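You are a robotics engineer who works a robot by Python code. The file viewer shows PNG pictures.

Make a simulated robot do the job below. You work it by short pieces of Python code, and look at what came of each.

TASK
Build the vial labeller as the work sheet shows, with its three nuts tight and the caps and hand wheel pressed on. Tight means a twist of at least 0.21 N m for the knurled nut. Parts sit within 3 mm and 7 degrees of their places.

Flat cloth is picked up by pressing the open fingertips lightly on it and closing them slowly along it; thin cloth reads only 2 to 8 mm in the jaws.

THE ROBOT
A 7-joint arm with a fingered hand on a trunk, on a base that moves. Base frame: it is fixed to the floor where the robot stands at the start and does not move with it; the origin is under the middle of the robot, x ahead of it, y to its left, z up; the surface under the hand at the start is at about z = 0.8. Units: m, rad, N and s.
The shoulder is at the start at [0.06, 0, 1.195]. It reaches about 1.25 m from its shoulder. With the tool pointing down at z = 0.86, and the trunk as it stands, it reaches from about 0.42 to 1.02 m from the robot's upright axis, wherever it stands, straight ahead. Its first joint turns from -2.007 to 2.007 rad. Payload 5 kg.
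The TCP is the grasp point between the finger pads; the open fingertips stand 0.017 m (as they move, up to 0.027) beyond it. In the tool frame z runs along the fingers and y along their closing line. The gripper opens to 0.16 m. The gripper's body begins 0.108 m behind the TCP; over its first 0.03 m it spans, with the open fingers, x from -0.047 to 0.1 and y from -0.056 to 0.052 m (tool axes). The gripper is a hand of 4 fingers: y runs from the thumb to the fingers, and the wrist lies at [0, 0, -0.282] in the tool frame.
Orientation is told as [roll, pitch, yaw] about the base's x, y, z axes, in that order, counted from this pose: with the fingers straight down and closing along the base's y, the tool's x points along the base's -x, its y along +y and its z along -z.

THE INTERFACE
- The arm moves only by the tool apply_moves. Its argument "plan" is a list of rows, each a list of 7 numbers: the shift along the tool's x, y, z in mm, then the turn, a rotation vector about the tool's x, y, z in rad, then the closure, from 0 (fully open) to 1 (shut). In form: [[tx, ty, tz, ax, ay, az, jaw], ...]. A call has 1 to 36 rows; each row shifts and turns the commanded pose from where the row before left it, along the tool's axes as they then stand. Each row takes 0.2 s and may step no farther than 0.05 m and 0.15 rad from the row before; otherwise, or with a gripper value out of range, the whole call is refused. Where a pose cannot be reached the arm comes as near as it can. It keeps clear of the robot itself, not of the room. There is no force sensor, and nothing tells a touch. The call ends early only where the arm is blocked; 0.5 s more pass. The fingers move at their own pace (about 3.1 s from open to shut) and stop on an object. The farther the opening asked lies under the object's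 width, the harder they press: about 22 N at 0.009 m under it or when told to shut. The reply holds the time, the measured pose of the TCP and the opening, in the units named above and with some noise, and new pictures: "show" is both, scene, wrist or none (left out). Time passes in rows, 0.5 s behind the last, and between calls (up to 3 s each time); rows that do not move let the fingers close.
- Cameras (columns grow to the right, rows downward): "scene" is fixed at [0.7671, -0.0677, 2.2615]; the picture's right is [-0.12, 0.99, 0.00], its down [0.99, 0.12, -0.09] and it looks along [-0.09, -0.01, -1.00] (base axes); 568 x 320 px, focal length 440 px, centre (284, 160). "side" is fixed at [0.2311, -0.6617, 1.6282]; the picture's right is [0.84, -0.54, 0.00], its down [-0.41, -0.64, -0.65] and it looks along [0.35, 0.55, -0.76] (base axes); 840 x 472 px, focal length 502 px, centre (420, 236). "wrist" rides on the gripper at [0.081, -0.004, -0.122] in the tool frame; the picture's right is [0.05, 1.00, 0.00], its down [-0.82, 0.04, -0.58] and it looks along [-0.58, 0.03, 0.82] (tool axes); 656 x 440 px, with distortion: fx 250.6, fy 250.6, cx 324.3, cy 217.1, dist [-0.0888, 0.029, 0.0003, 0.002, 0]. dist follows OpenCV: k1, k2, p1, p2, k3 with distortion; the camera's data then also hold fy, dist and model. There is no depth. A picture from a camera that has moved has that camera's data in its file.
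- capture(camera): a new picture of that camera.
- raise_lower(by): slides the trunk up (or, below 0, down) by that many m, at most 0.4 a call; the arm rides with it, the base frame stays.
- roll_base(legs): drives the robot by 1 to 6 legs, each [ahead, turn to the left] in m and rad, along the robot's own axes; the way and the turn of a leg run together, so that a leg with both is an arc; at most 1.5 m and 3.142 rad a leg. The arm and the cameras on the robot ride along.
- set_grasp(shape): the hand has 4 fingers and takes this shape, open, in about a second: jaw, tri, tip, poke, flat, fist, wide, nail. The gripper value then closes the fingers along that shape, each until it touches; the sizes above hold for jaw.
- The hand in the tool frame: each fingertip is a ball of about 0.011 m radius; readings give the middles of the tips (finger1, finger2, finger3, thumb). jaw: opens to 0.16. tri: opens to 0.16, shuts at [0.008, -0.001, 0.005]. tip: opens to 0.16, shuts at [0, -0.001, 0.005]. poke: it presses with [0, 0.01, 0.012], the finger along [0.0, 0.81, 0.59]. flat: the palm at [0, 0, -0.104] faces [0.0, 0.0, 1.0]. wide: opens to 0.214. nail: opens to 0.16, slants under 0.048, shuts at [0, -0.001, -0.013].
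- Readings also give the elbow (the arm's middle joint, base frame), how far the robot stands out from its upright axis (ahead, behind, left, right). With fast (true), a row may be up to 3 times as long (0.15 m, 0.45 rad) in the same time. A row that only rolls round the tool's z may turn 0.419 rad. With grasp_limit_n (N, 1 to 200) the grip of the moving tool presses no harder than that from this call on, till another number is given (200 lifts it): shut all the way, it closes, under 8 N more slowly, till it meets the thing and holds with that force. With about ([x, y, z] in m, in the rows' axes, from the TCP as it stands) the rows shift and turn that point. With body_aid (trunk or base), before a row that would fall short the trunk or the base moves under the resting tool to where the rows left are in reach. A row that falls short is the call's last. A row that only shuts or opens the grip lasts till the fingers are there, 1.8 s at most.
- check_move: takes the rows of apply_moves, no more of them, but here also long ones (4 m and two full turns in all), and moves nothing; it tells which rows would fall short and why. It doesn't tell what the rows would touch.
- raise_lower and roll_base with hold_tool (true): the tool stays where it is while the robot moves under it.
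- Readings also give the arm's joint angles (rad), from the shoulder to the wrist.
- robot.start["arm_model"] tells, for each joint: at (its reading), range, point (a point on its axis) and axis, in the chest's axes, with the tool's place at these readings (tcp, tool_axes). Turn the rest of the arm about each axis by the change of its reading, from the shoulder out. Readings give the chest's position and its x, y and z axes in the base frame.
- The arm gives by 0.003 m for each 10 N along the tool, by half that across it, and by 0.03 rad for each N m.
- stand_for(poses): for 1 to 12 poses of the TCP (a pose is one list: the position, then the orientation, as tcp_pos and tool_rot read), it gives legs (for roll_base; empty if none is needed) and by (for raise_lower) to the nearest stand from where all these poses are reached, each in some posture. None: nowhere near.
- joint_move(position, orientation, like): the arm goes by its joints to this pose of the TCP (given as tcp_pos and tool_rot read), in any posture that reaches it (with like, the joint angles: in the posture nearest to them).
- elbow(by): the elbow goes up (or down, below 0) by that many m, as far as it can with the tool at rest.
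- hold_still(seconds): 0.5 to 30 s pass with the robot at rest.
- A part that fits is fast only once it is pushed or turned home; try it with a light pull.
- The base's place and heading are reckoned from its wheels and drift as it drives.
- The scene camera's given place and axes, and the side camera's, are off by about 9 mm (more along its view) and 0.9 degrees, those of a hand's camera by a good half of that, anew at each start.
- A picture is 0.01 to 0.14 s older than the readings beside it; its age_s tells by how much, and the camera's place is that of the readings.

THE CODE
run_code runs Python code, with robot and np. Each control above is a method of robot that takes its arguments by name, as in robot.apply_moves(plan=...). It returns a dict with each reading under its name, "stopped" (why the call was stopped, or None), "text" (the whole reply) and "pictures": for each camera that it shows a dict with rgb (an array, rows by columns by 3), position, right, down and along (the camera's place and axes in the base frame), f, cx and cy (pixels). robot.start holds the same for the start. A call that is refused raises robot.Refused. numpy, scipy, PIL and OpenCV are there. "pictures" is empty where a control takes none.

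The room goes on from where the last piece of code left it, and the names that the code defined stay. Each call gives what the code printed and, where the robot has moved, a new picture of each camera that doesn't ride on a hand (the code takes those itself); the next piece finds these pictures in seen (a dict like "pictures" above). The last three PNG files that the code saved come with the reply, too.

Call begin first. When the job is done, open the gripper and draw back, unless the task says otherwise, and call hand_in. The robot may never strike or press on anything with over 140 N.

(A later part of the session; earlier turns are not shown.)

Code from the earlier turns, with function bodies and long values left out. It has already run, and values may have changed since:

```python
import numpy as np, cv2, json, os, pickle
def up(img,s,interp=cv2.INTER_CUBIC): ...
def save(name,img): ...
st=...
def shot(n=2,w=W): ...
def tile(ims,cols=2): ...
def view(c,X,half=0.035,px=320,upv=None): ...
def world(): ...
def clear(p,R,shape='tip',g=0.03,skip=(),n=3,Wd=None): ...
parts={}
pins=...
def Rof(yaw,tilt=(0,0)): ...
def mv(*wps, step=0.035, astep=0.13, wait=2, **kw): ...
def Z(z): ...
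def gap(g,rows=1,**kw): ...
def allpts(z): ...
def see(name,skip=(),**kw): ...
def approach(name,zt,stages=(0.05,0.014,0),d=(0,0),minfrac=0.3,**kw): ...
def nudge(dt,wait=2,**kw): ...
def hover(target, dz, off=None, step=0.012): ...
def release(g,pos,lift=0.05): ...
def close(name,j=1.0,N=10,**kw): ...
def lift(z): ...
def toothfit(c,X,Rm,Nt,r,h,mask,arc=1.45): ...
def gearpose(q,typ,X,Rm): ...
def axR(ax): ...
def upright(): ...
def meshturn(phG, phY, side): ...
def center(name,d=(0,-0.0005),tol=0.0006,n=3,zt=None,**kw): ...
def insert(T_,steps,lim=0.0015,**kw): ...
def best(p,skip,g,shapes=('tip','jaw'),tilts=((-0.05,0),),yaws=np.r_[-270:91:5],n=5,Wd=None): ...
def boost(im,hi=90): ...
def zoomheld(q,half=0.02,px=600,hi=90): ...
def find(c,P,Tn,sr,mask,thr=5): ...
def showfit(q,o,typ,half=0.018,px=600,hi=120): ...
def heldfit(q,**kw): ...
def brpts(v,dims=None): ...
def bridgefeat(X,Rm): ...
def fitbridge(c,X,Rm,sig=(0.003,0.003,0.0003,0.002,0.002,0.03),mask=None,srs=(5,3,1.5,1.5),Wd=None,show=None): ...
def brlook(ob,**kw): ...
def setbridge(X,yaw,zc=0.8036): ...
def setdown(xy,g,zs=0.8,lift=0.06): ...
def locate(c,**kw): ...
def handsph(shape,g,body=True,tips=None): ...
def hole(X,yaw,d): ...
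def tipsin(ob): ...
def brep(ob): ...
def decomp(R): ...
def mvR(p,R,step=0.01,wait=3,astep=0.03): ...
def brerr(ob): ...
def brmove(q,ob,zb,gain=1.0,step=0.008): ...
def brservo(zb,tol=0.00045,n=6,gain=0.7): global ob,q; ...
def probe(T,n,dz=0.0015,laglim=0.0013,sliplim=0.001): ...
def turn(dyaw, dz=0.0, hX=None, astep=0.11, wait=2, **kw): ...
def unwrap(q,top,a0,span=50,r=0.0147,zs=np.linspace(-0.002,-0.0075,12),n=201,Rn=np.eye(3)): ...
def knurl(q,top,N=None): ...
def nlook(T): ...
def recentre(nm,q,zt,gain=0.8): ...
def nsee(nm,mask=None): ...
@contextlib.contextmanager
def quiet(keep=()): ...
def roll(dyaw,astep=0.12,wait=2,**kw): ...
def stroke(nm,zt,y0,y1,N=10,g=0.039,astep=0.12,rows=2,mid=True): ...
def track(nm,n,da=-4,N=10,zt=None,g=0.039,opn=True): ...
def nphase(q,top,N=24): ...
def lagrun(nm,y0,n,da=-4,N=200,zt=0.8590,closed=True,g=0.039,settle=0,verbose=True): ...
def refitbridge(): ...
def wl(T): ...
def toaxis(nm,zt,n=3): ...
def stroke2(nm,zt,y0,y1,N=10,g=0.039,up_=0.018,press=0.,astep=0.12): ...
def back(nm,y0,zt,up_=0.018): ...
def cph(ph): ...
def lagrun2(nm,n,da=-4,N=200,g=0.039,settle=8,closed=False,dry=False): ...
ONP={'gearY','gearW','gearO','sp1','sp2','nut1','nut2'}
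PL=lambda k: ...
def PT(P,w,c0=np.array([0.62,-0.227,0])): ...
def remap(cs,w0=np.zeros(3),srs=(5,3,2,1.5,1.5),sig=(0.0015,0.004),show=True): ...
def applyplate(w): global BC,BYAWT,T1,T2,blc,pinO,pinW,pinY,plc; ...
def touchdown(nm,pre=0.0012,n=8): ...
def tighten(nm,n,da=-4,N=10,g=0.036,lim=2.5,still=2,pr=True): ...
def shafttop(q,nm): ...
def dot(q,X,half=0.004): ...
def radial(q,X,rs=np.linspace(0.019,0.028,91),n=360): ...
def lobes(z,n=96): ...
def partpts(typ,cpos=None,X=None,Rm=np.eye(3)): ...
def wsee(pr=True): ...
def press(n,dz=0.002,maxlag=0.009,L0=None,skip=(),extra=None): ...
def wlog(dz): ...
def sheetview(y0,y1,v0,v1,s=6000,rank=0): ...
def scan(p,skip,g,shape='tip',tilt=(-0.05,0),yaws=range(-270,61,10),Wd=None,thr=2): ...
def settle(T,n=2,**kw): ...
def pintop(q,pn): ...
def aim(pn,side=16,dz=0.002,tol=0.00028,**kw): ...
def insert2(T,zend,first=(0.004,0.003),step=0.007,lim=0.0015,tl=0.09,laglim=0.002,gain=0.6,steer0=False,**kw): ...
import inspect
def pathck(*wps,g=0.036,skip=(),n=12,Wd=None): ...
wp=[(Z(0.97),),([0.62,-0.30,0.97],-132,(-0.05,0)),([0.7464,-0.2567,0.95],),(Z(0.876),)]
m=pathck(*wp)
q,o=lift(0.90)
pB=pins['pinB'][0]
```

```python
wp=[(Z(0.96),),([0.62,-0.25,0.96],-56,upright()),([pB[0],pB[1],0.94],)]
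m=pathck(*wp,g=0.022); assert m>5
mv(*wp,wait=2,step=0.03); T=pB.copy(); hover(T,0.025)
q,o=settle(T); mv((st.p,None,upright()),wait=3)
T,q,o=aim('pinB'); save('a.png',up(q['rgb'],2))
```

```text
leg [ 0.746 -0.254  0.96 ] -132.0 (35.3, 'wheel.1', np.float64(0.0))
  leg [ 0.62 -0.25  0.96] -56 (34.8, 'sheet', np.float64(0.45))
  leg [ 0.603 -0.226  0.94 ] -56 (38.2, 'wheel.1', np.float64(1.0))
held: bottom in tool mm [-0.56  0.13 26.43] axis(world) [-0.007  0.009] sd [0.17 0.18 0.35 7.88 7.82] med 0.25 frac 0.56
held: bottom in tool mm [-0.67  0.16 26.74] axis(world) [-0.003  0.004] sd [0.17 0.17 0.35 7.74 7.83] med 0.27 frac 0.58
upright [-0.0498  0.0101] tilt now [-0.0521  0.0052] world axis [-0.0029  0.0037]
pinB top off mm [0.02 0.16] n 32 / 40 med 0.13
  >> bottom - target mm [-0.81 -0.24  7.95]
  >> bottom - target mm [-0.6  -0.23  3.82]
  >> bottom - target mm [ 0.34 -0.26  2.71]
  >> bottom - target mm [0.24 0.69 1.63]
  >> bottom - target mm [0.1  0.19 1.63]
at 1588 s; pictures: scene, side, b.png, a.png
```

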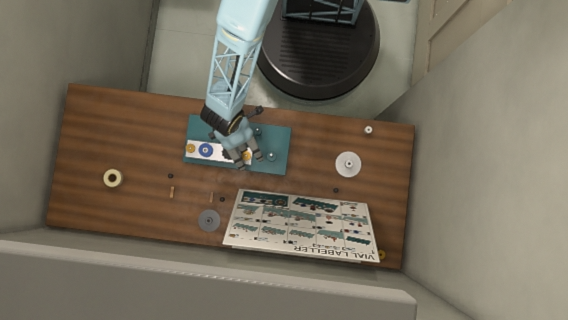

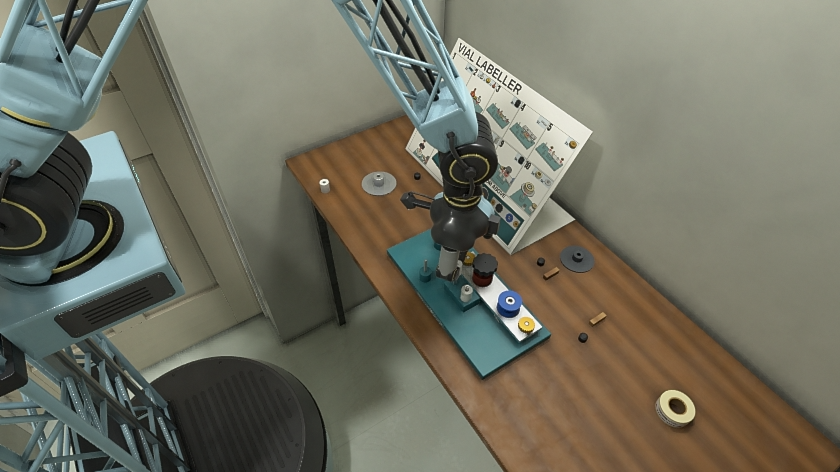

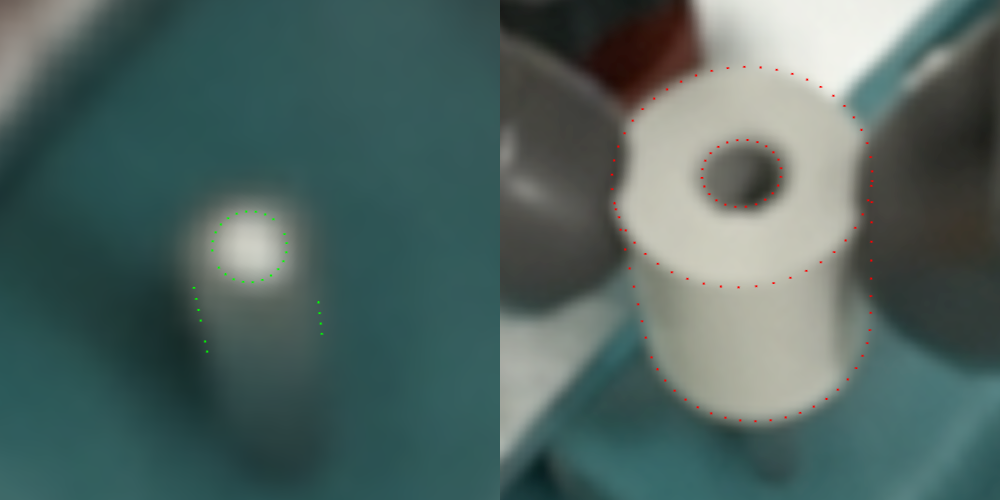

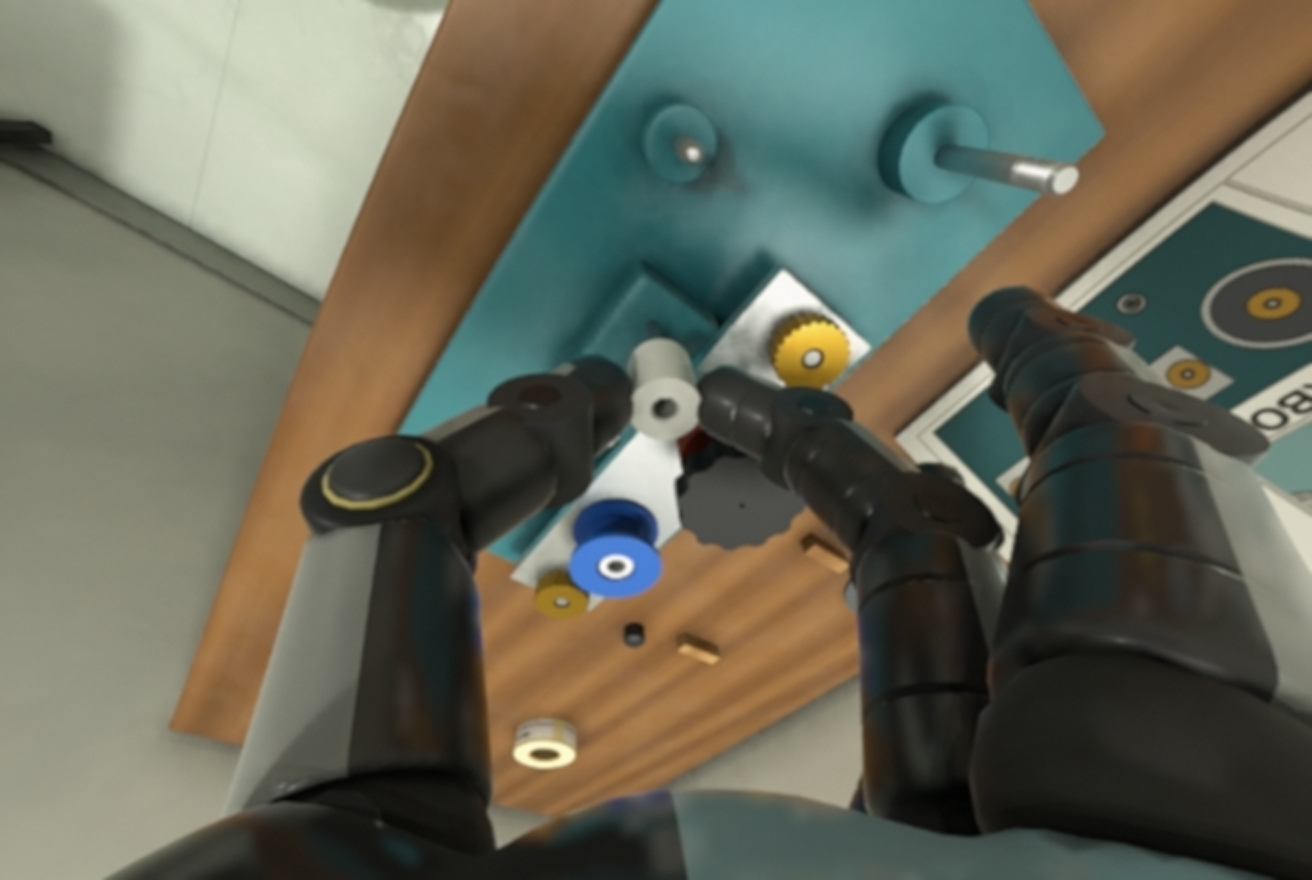

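```python
ok,q,o=insert2(T,0.8395); print(ok)
```

```text
bottom-target [ 0.12  0.02 -1.57] z 0.8723 axis [ 0.003 -0.004] slip [ 0.01 -0.09 -0.03] lag 0.77 frac 0.63 gap 0.0158
  bottom-target [ 0.33 -0.13 -5.56] z 0.8684 axis [ 0.009 -0.006] slip [-0.12 -0.03  0.14] lag -0.05 frac 0.61 gap 0.0158
  bottom-target [ -0.    -0.26 -11.91] z 0.8620 axis [ 0.009 -0.005] slip [-0.2  -0.03  0.25] lag 0.71 frac 0.62 gap 0.0158
  bottom-target [  0.1   -0.22 -18.94] z 0.8550 axis [-0.01   0.021] slip [-0.18  0.01  0.3 ] lag 0.72 frac 0.61 gap 0.0157
  bottom-target [ -0.02   0.33 -25.97] z 0.8479 axis [ 0.009 -0.006] slip [-0.29  0.    0.28] lag 0.67 frac 0.60 gap 0.0157
  bottom-target [ -0.28  -0.38 -33.26] z 0.8407 axis [0.006 0.01 ] slip [-0.33  0.22  0.3 ] lag 0.39 frac 0.55 gap 0.0157
  bottom-target [ -0.21  -0.44 -34.52] z 0.8394 axis [0.007 0.014] slip [-0.25  0.23  0.33] lag 0.51 frac 0.52 gap 0.0157
True
at 1595 s; pictures: scene, side, a.png
```

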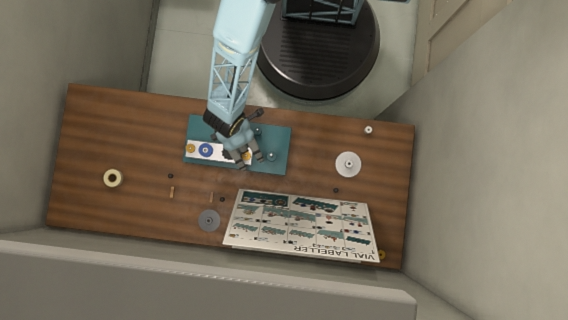

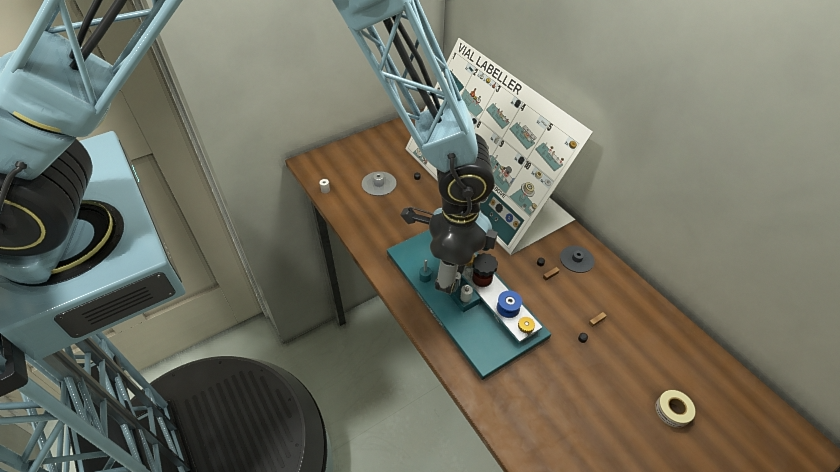

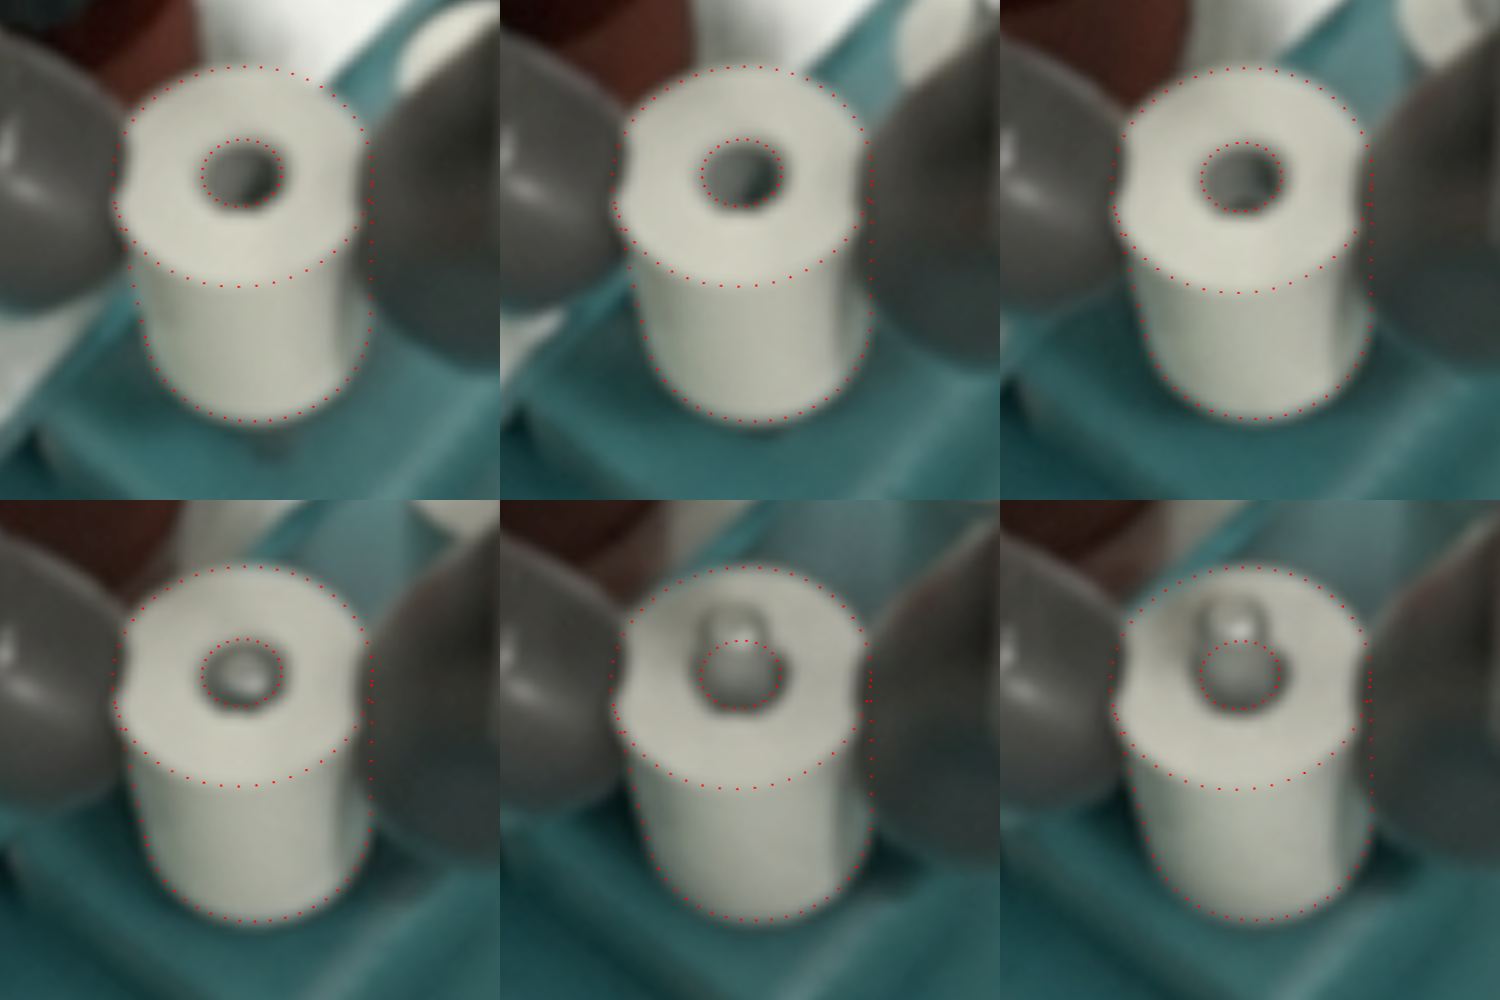

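```python
release(0.030,np.r_[pins['pinB'][0][:2],0.8385],lift=0.06); ONP.add('rol3')
q,o=see('rol3',sig=(0.002,0.002,0.002,0.01,0.01)); print(o['z']); save('a.png',o['img'])
scan([0.521,0.1889,0.826],('rol1',),0.036)
scan(np.r_[pins['pinA'][0][:2],0.866],('pinA',),0.030)
```

```text
locate: n 453 med px 0.29 true-cmd mm [-0.04 -2.37  2.64] rot [-2.9 -2.6  0.1] vs blend [ 0.19 -0.72  0.75] sd [0.14 0.14 0.14]
rol3 seen at [ 0.6028 -0.2261  0.8385] moved mm [-0.21 -0.45] med 0.16 n 88/99 frac 0.70
[-0.0002 -0.0004 -0.     -0.0064 -0.0011]
   [(-270, 8.5, 'table'), (-260, 8.5, 'table'), (-250, 8.5, 'table'), (-240, 8.5, 'table'), (-230, 8.5, 'table'), (-220, 8.5, 'table'), (-210, 8.5, 'table'), (-200, 8.5, 'table'), (-190, 8.5, 'table'), (-180, 8.5, 'table'), (-170, 8.5, 'table'), (-160, 8.5, 'table'), (-150, 8.5, 'table'), (-140, 8.3, 'reel.1'), (-120, 3.2, 'reel.1'), (-110, 8.5, 'table'), (-90, 3.0, 'reel.1'), (-80, 8.5, 'table'), (-70, 8.5, 'table'), (-60, 8.5, 'table'), (-50, 8.5, 'table'), (-40, 8.5, 'table'), (-30, 8.5, 'table'), (-20, 8.5, 'table'), (-10, 8.5, 'table'), (0, 8.5, 'table'), (10, 8.5, 'table'), (20, 8.5, 'table'), (30, 8.5, 'table'), (40, 8.5, 'table'), (50, 8.5, 'table'), (60, 8.5, 'table')]
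   [(-270, 14.5, 'ped2'), (-260, 14.5, 'ped2'), (-250, 14.5, 'ped2'), (-240, 14.5, 'ped2'), (-230, 14.5, 'ped2'), (-220, 14.5, 'ped2'), (-210, 14.5, 'ped2'), (-200, 11.9, 'rol2.0'), (-60, 5.7, 'post'), (-50, 7.1, 'post'), (-20, 6.5, 'post'), (-10, 14.5, 'ped2'), (0, 14.5, 'ped2'), (10, 12.9, 'rol3.0'), (20, 10.5, 'rol3.0'), (30, 9.8, 'rol3.0'), (40, 10.8, 'rol3.0'), (50, 13.6, 'rol3.0'), (60, 14.5, 'ped2')]
at 1598 s; pictures: scene, side, a.png
```

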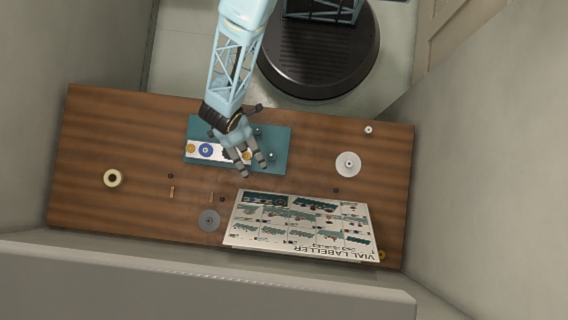

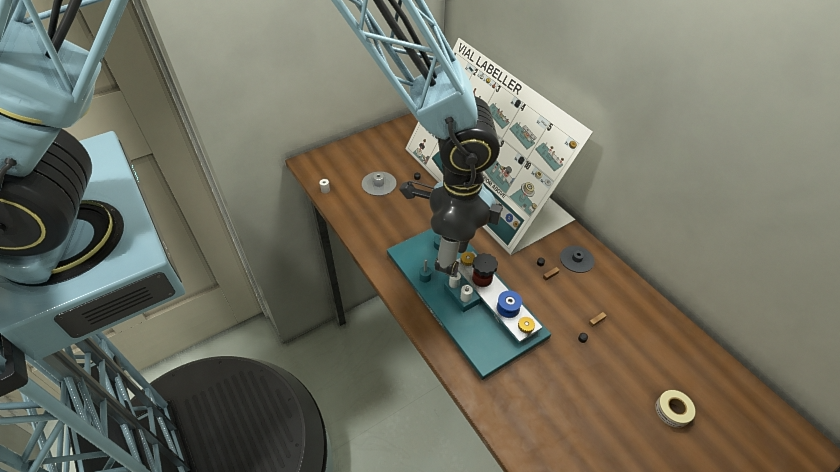

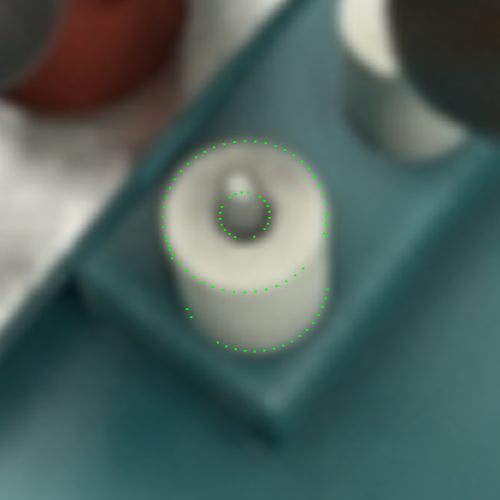

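```python
wp=[(Z(0.96),),([0.55,0.0,0.96],-35,(-0.05,0)),([0.521,0.1889,0.92],)]
m=pathck(*wp); assert m>5
gap(0.036,1); mv(*wp[:2],wait=1); print(st.r['elbow']); mv(wp[2],wait=2); print(st.r['elbow'])
q,o=approach('rol1',0.826); print(st.r['elbow']); q,o=center('rol1')
```

```text
leg [ 0.601 -0.223  0.96 ] -56.0 (26.9, 'wheel.1', np.float64(0.0))
  leg [0.55 0.   0.96] -35 (54.9, 'post', np.float64(0.09))
  leg [0.521 0.189 0.92 ] -35 (31.2, 'wallL', np.float64(1.0))
[0.2972, -0.0189, 1.6366]
[0.3225, 0.0906, 1.614]
locate: n 82 med px 0.24 true-cmd mm [-0.25 -0.52  0.61] rot [-0.2  0.4  0.8] vs blend [-0.01 -0.13  0.17] sd [0.49 0.41 0.54]
rol1 seen at [0.5213 0.189  0.7999] moved mm [0.25 0.06] med 0.25 n 90/100 frac 0.78
  part in tool frame mm [-0.1  -3.04 76.65]
locate: n 85 med px 0.21 true-cmd mm [-0.15 -0.8   0.82] rot [1.3 1.7 0.8] vs blend [-0.41 -0.03 -0.67] sd [0.46 0.39 0.48]
rol1 seen at [0.5215 0.1889 0.7998] moved mm [ 0.41 -0.07] med 0.31 n 89/110 frac 0.65
  part in tool frame mm [-0.05 -1.87 40.34]
locate: n 84 med px 0.27 true-cmd mm [-0.11 -0.72  1.7 ] rot [1.1 1.3 1.2] vs blend [ 0.05 -0.19 -0.44] sd [0.47 0.39 0.46]
rol1 seen at [0.5215 0.1888 0.7998] moved mm [ 0.43 -0.16] med 0.37 n 86/110 frac 0.58
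  part in tool frame mm [-0.12 -1.5  27.05]
[0.3943, 0.1172, 1.5532]
locate: n 85 med px 0.29 true-cmd mm [-0.11 -0.73  1.71] rot [1.1 1.3 1.2] vs blend [ 0.05 -0.2  -0.43] sd [0.47 0.39 0.46]
rol1 seen at [0.5214 0.1888 0.7998] moved mm [-0.02  0.01] med 0.35 n 88/110 frac 0.61
  part off the pinch (tool mm) [-0.06  0.11  0.01] tcp z 0.8269
at 1607 s; pictures: scene, side, a.png, b.png
```

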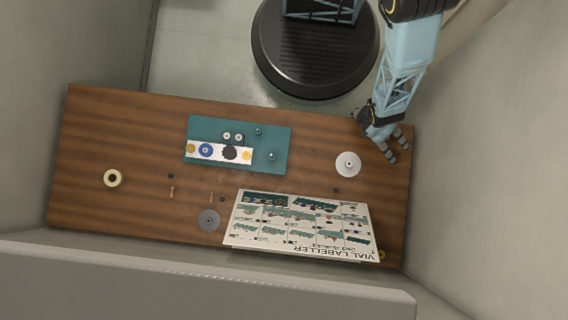

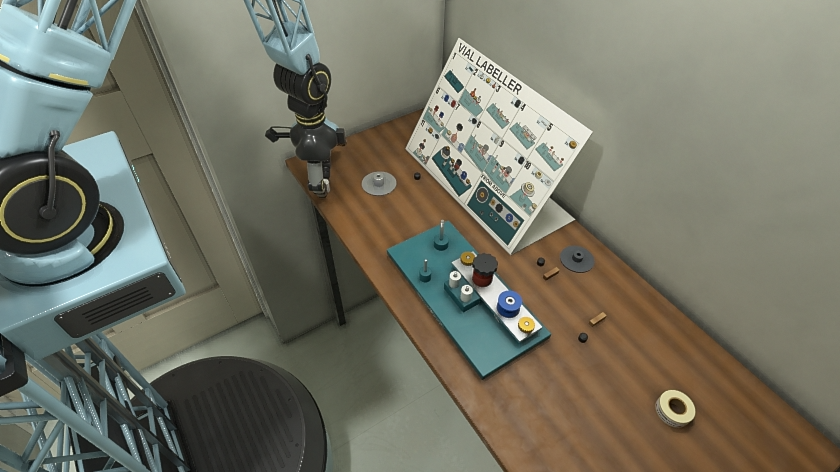

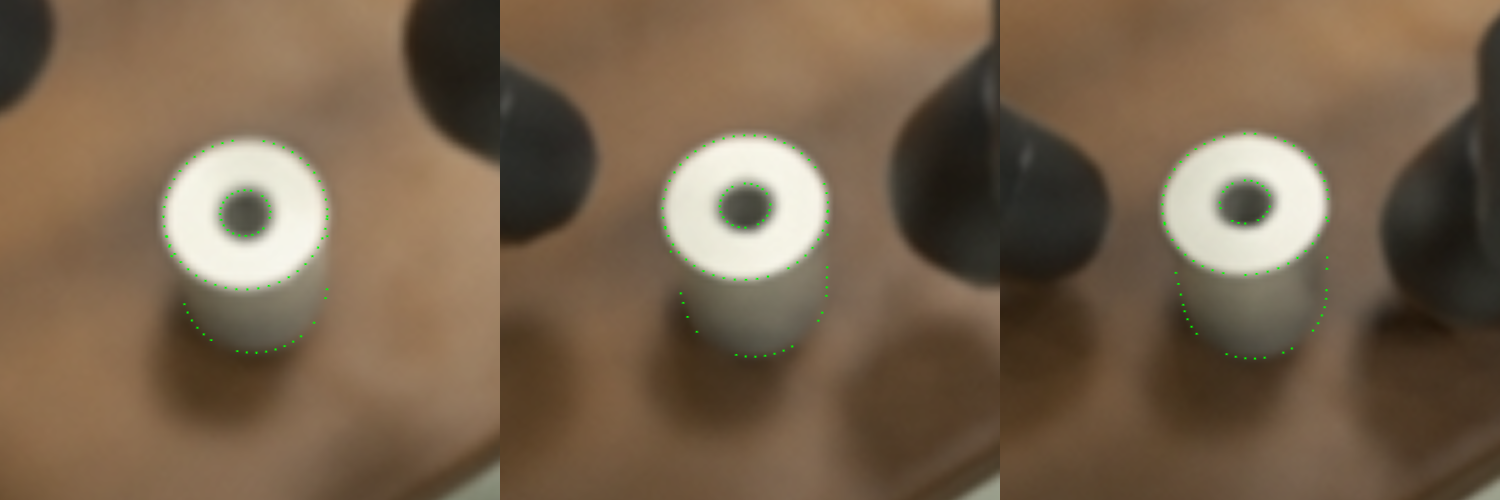

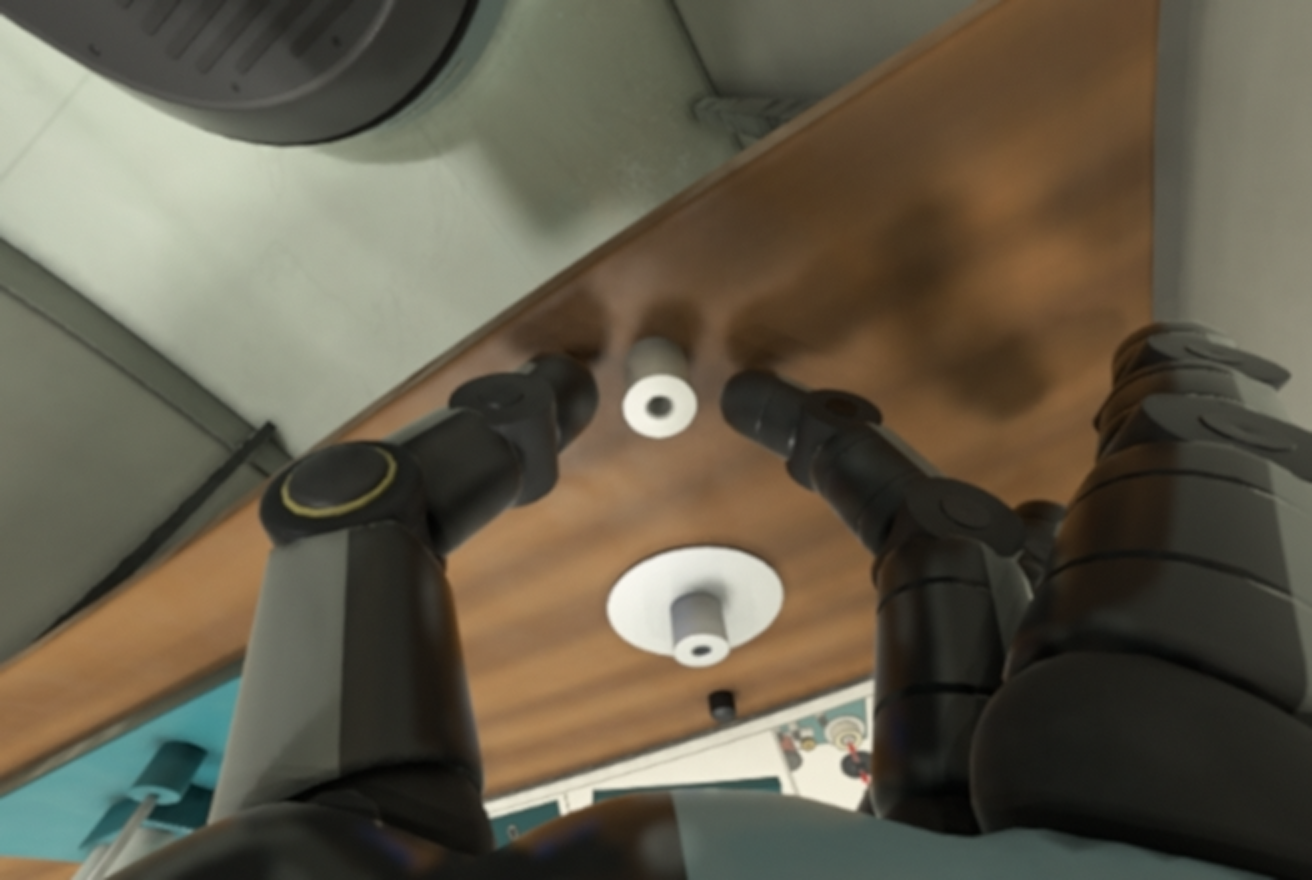

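```python
q,o=close('rol1',1.0,7)
q,o=lift(0.90); st.hX=o['tX']; st.hR=o['tR']; print(st.hX,upright())
assert st.r['finger_gap']>0.012 and o['frac']>0.35
pA=pins['pinA'][0]
wp=[(Z(0.95),),([0.56,-0.05,0.95],0,upright()),([pA[0],pA[1],0.94],)]
m=pathck(*wp,g=0.022); assert m>5
mv(*wp,wait=2,step=0.03); T=pA.copy(); hover(T,0.025)
q,o=settle(T); mv((st.p,None,upright()),wait=3)
T,q,o=aim('pinA'); save('a.png',up(q['rgb'],2))
```

```text
gap 0.0143 [[30.2, 104.8, 0.0], [0.1, 18.3, 6.1], [-29.5, 106.6, -1.2], [0.7, -19.9, 3.8]]
locate: n 87 med px 0.28 true-cmd mm [-0.11 -0.72  1.74] rot [1.  1.4 1.3] vs blend [ 0.05 -0.15 -0.43] sd [0.47 0.39 0.46]
rol1 seen at [0.522  0.1891 0.7999] moved mm [0.51 0.33] med 0.23 n 61/110 frac 0.48
  part in tool [-0.35 -0.93 26.99]
gap 0.0143 [[30.1, 95.1, 4.1], [0.1, 18.3, 6.1], [-29.6, 101.1, 3.7], [0.7, -19.9, 3.8]]
locate: n 75 med px 0.25 true-cmd mm [-0.29 -0.9   2.13] rot [ 0.  -1.5  1.4] vs blend [0.45 0.14 0.56] sd [0.52 0.45 0.59]
held: bottom in tool mm [-0.74 -1.55 27.29] axis(world) [0.007 0.03 ] sd [0.2  0.12 0.34 7.67 7.91] med 0.23 frac 0.59
[-0.0007 -0.0015  0.0273] [-0.0799  0.0103]
  leg [0.522 0.19  0.95 ] -35.0 (30.4, 'wallL', np.float64(0.0))
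  leg [ 0.56 -0.05  0.95] 0 (30.4, 'wallL', np.float64(0.0))
  leg [ 0.572 -0.169  0.94 ] 0 (49.6, 'pinA', np.float64(0.91))
held: bottom in tool mm [-0.95 -1.43 27.58] axis(world) [0.004 0.006] sd [0.22 0.11 0.34 8.51 7.9 ] med 0.19 frac 0.53
held: bottom in tool mm [-1.06 -1.4  27.84] axis(world) [0.007 0.006] sd [0.22 0.11 0.34 8.62 7.69] med 0.19 frac 0.57
upright [-0.0794  0.0077] tilt now [-0.0799  0.0103] world axis [0.0071 0.0063]
pinA top off mm [-0.36  0.27] n 28 / 40 med 0.30
  >> bottom - target mm [ 0.16 -1.05  7.7 ]
  >> bottom - target mm [0.25 0.14 4.68]
  >> bottom - target mm [-0.75  0.04  2.43]
  >> bottom - target mm [0.37 0.09 2.29]
  >> bottom - target mm [0.35 0.11 2.27]
  >> bottom - target mm [-0.63 -0.    2.13]
  >> bottom - target mm [-0.57 -0.11  2.15]
  >> bottom - target mm [0.47 0.12 1.97]
  >> bottom - target mm [0.49 0.16 1.97]
at 1627 s; pictures: scene, side, b.png, a.png
```

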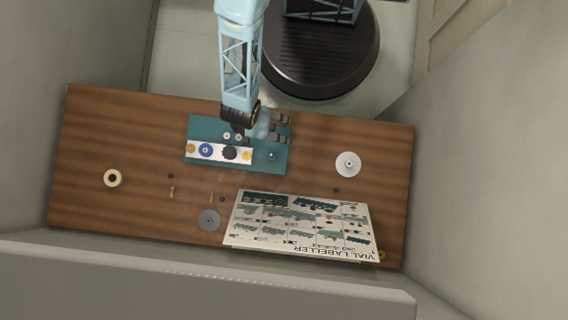

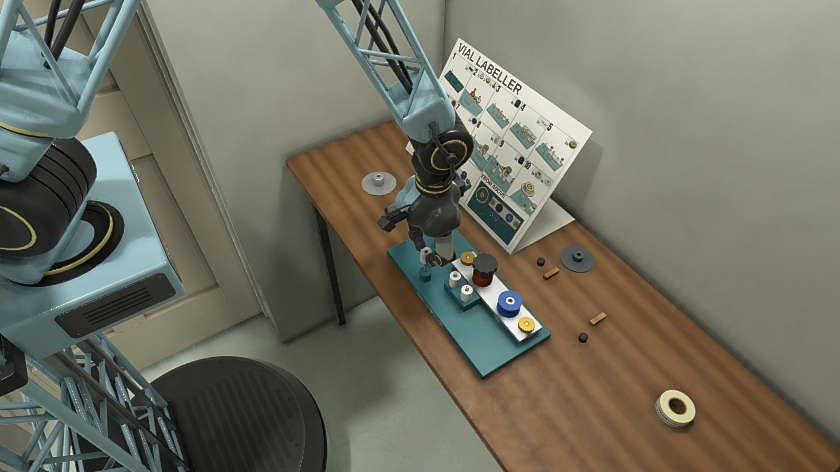

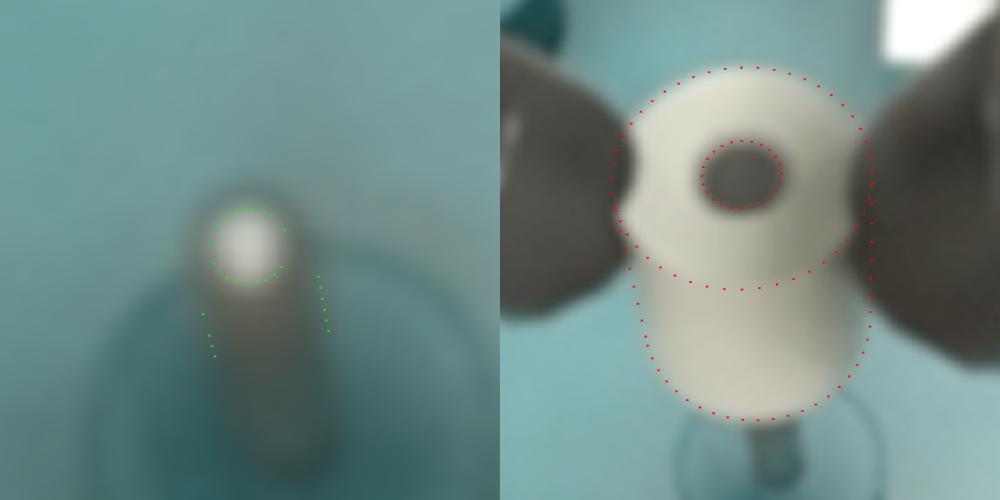

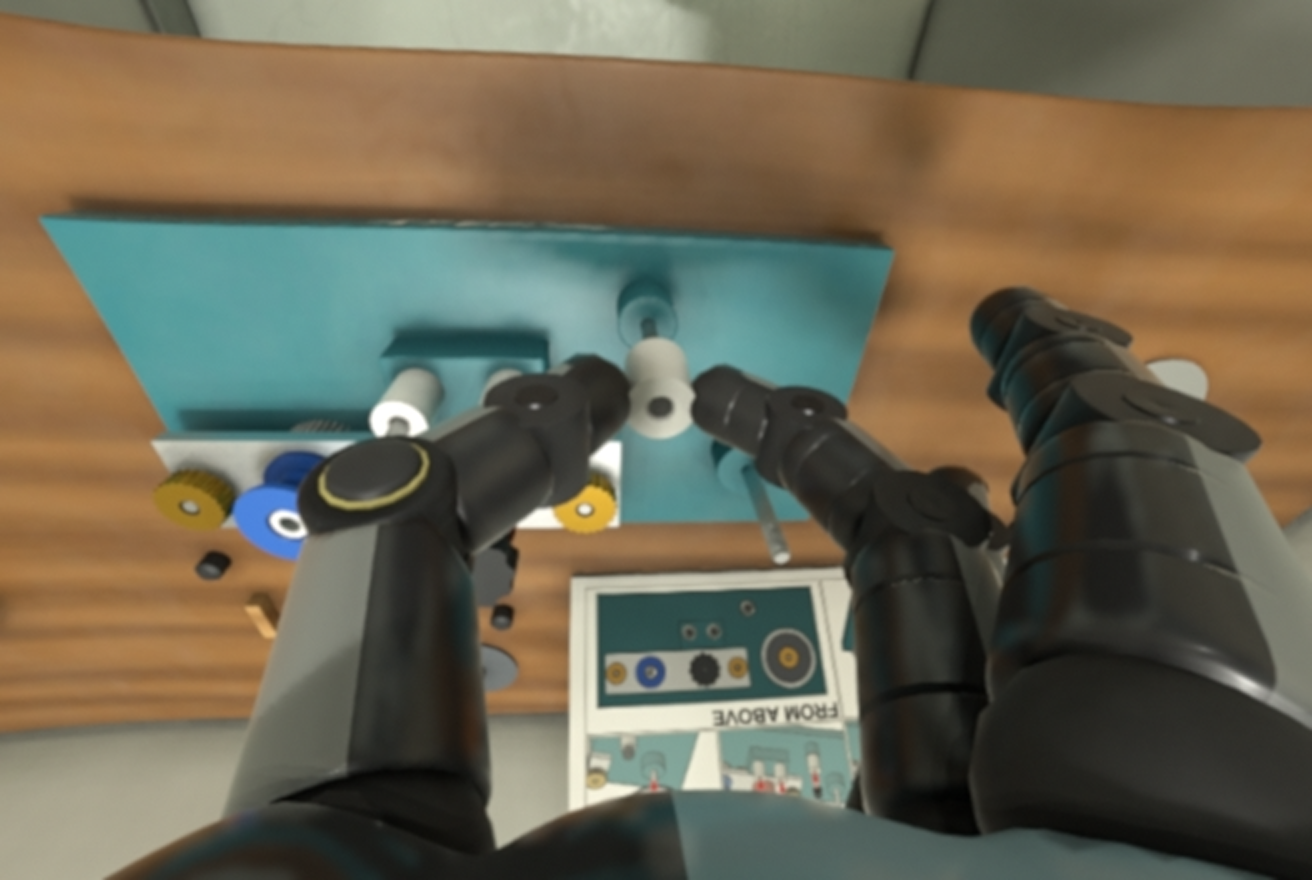

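```python
ok,q,o=insert2(T,0.8395); print(ok)
if ok:
    release(0.030,np.r_[pins['pinA'][0][:2],0.8385],lift=0.06); ONP.add('rol1')
    q,o=see('rol1',sig=(0.002,0.002,0.002,0.01,0.01)); print(o['z']); save('b.png',up(q['rgb'],2))
```

```text
bottom-target [ 0.09 -0.44 -2.91] z 0.8712 axis [ 0.006 -0.017] slip [-0.02  0.   -0.02] lag -0.85 frac 0.51 gap 0.0142
  bottom-target [ 0.08  0.22 -5.44] z 0.8687 axis [-0.026 -0.018] slip [-0.09  0.    0.17] lag -0.20 frac 0.54 gap 0.0142
  bottom-target [ -0.08  -0.   -12.12] z 0.8620 axis [ 0.001 -0.019] slip [-0.1  -0.01  0.19] lag 0.15 frac 0.51 gap 0.0142
  bottom-target [ -0.1    0.26 -19.3 ] z 0.8549 axis [-0.001 -0.018] slip [-0.12 -0.    0.23] lag 0.01 frac 0.55 gap 0.0142
  bottom-target [ -0.13   0.41 -26.53] z 0.8476 axis [-0.001 -0.017] slip [-0.24  0.13  0.26] lag -0.20 frac 0.43 gap 0.0142
  bottom-target [ -0.04   0.29 -32.75] z 0.8414 axis [ 0.01  -0.016] slip [-0.26  0.17  0.41] lag 0.72 frac 0.45 gap 0.0143
  bottom-target [  0.04   0.32 -34.9 ] z 0.8393 axis [ 0.012 -0.019] slip [-0.31  0.09  0.48] lag 0.74 frac 0.47 gap 0.0142
True
locate: n 274 med px 0.32 true-cmd mm [-1.01 -1.68  3.56] rot [-4.3 -0.5 -2.6] vs blend [-0.34 -0.06  0.96] sd [0.19 0.23 0.2 ]
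rol1 seen at [ 0.5716 -0.169   0.8383] moved mm [-0.07  0.05] med 0.12 n 86/100 frac 0.73
[-0.0001  0.0001 -0.0002 -0.0008  0.007 ]
at 1638 s; pictures: scene, side, a.png, b.png
```

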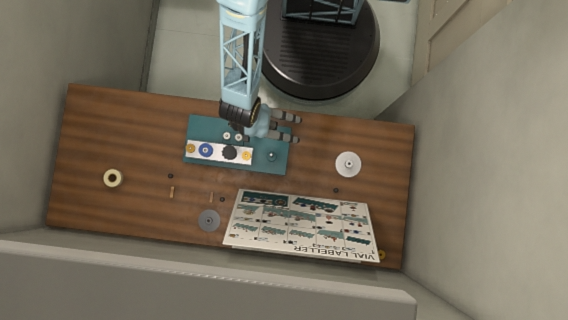

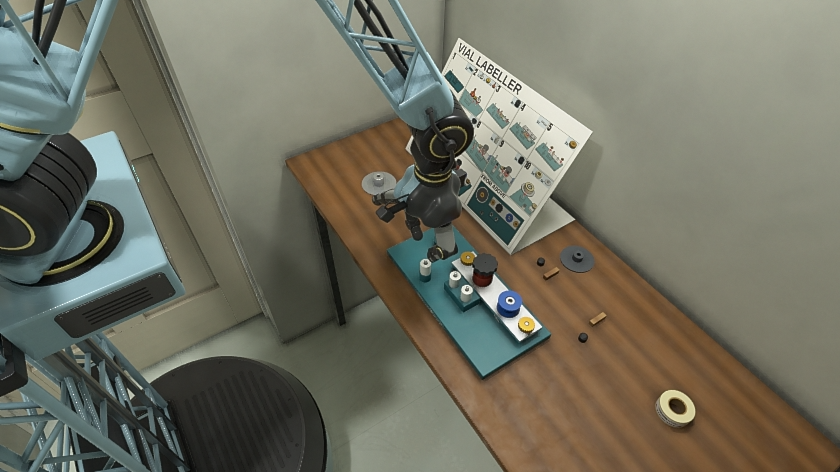

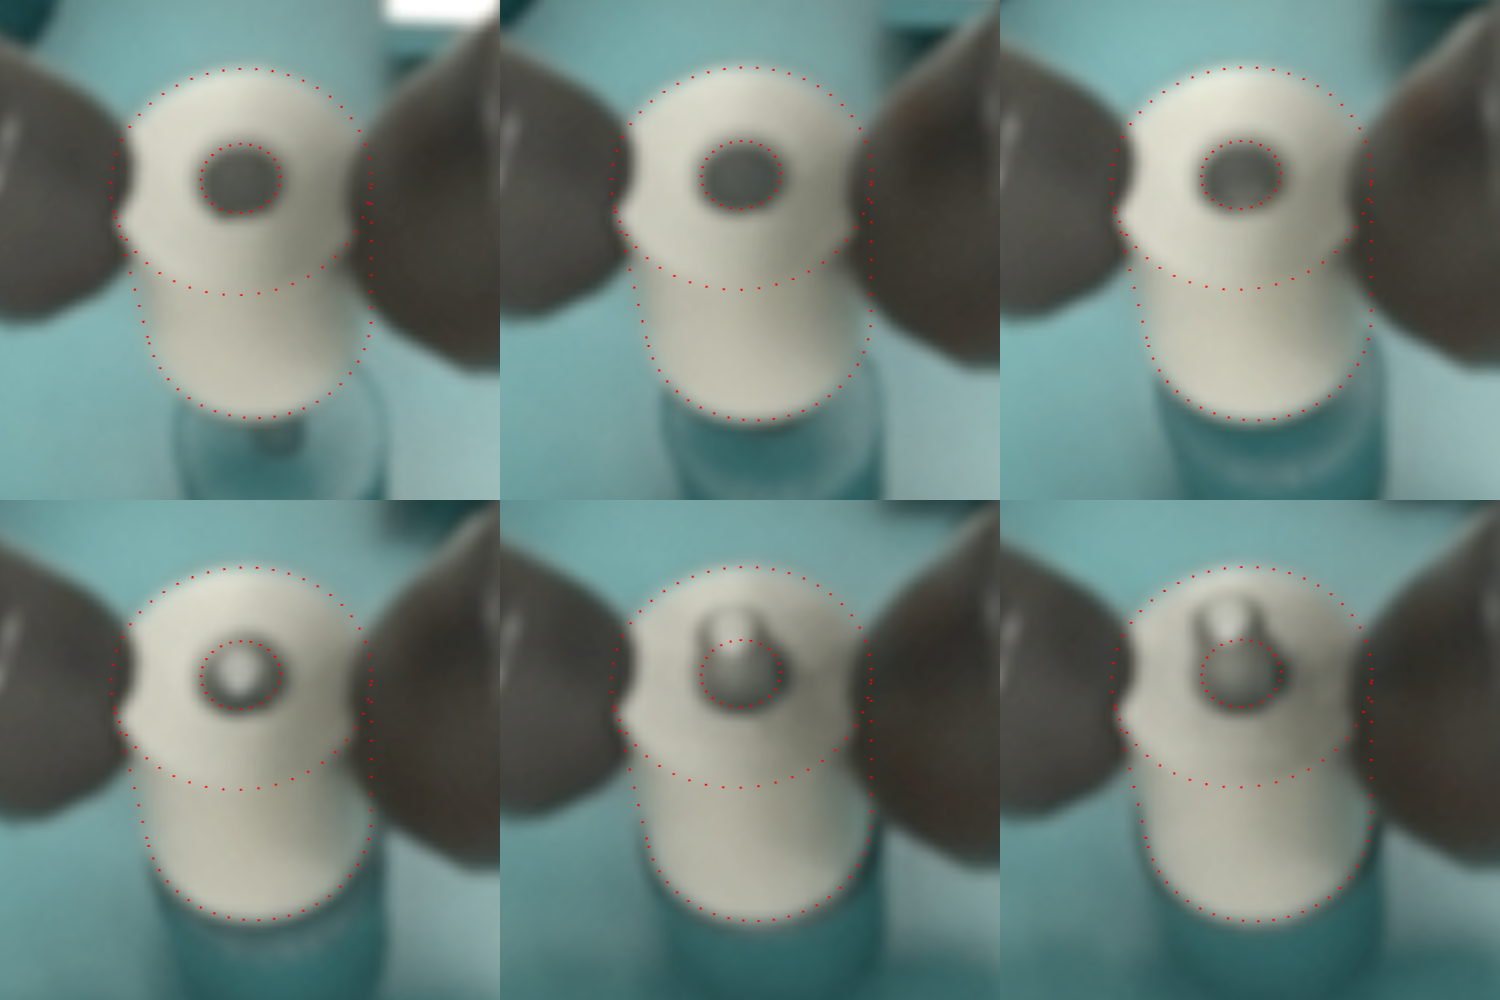

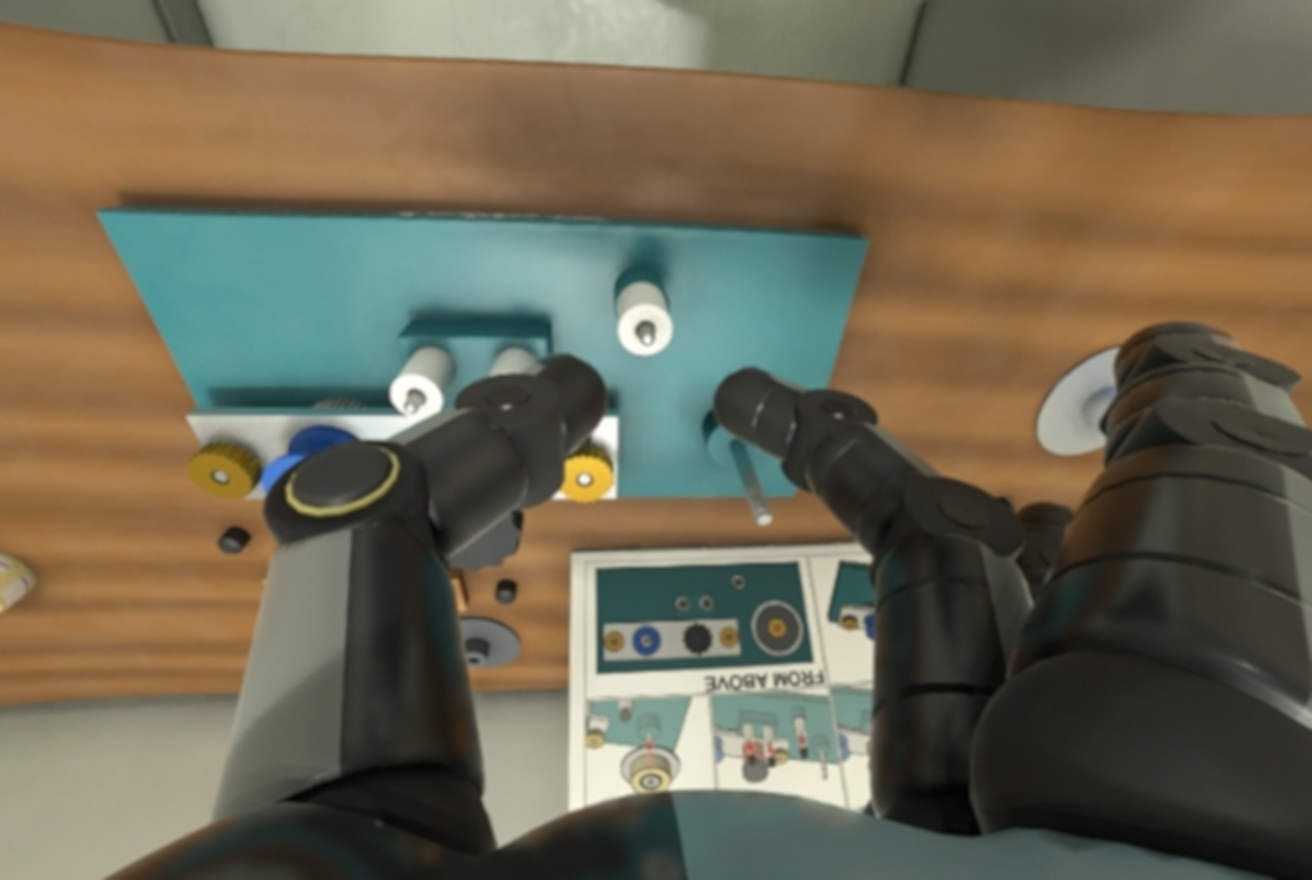

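```python
for nm in ('cap1','cap2','cap3'):
    print(nm); scan(np.r_[parts[nm][0][:2],0.8205],(nm,'table'),0.028,thr=3)
for pn in ('pinA','pinB','pinC'):
    print(pn); scan(np.r_[pins[pn][0][:2],0.8855],(pn,{'pinA':'rol1','pinB':'rol3','pinC':'rol2'}[pn]),0.026,thr=4)
```

```text
cap1
   [(-210, 4.6, 'foot'), (10, 7.9, 'sheet'), (20, 7.9, 'foot'), (30, 4.6, 'foot')]
cap2
   (-90, -2.0, 'sheet')
cap3
   [(-220, 3.9, 'stick1'), (-210, 7.7, 'stick1'), (-200, 12.1, 'stick1'), (-190, 16.5, 'stick1'), (-180, 21.0, 'stick1'), (-170, 25.4, 'stick1'), (-160, 22.4, 'roll.0'), (-150, 24.8, 'plate'), (-140, 21.3, 'plate'), (-130, 18.0, 'stick1'), (-120, 13.9, 'stick1'), (-110, 9.8, 'stick1'), (-100, 5.9, 'stick1'), (-50, 3.5, 'stick1'), (-40, 6.3, 'stick1'), (-30, 9.6, 'stick1'), (-20, 13.5, 'stick1'), (-10, 17.6, 'stick1'), (0, 9.7, 'plate')]
pinA
   [(-270, 31.3, 'ped2'), (-260, 31.3, 'ped2'), (-250, 31.3, 'ped2'), (-240, 31.3, 'ped2'), (-230, 31.3, 'ped2'), (-220, 31.3, 'ped2'), (-210, 31.3, 'ped2'), (-200, 19.5, 'rol2.0'), (-190, 6.9, 'pinC'), (-90, 10.8, 'post'), (-60, 5.7, 'post'), (-50, 7.1, 'post'), (-20, 9.6, 'post'), (-10, 24.0, 'post'), (0, 24.8, 'rol3.0'), (10, 22.4, 'rol3.0'), (20, 20.9, 'rol3.0'), (30, 20.5, 'rol3.0'), (40, 21.1, 'rol3.0'), (50, 22.8, 'rol3.0'), (60, 25.4, 'rol3.0')]
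pinB
   [(-240, 6.5, 'wheel.1'), (-230, 11.9, 'wheel.1'), (-220, 9.9, 'rol2.0'), (-210, 7.6, 'rol2.0'), (-200, 5.2, 'pinC'), (-160, 5.6, 'pinC'), (-60, 7.9, 'wheel.1'), (-50, 10.6, 'post')]
pinC
   [(-150, 6.5, 'rol3.0'), (-140, 9.1, 'rol3.0'), (-130, 8.5, 'blue.0'), (-120, 6.5, 'wheel.1'), (-20, 5.2, 'pinB'), (20, 5.6, 'pinB'), (50, 10.6, 'wheel.1'), (60, 5.3, 'wheel.1')]
at 1638 s; pictures: none, as the robot has not moved
```

```python
c3=parts['cap3'][0]
wp=[(Z(0.96),),([0.66,-0.36,0.96],-150,(-0.05,0)),([c3[0],c3[1],0.95],),(Z(0.86),)]
m=pathck(*wp); assert m>5
gap(0.05,1); mv(*wp,wait=3)
VC=[]
def snap(skip=('cap3',)):
    c=shot(3); q=locate(c,skip=skip); VC.append(q); return q
snap(); mv((Z(0.835),None,None,0.012),wait=3); snap(); nudge([-25,0,0],wait=3); snap(); nudge([65,0,0],wait=3); snap()
save('a.png',tile([boost(view(q,c3+[0,0,0.007],0.018,500,upv=-q['R'][:,2])['rgb']) if False else view(q,c3+[0,0,0.007],0.018,500,upv=-q['R'][:,2])['rgb'] for q in VC],2)); save('b.png',up(VC[1]['rgb'],2))
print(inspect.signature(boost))
```

```text
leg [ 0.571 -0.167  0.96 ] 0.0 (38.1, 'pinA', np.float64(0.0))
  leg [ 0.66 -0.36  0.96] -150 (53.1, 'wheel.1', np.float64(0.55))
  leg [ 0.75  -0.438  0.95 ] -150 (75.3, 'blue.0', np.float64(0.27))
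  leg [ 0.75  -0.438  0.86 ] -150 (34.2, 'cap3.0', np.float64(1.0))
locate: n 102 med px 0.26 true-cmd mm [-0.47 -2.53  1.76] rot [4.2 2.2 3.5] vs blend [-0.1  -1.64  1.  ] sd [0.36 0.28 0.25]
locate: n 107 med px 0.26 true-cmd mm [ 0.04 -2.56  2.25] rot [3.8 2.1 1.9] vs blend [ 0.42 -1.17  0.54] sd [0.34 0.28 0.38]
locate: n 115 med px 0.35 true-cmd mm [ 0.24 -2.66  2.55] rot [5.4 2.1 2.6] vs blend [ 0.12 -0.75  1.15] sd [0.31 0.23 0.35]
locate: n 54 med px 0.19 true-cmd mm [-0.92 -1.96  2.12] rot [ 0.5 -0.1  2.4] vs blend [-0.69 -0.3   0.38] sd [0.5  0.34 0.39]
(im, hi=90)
at 1649 s; pictures: scene, side, a.png, b.png
```

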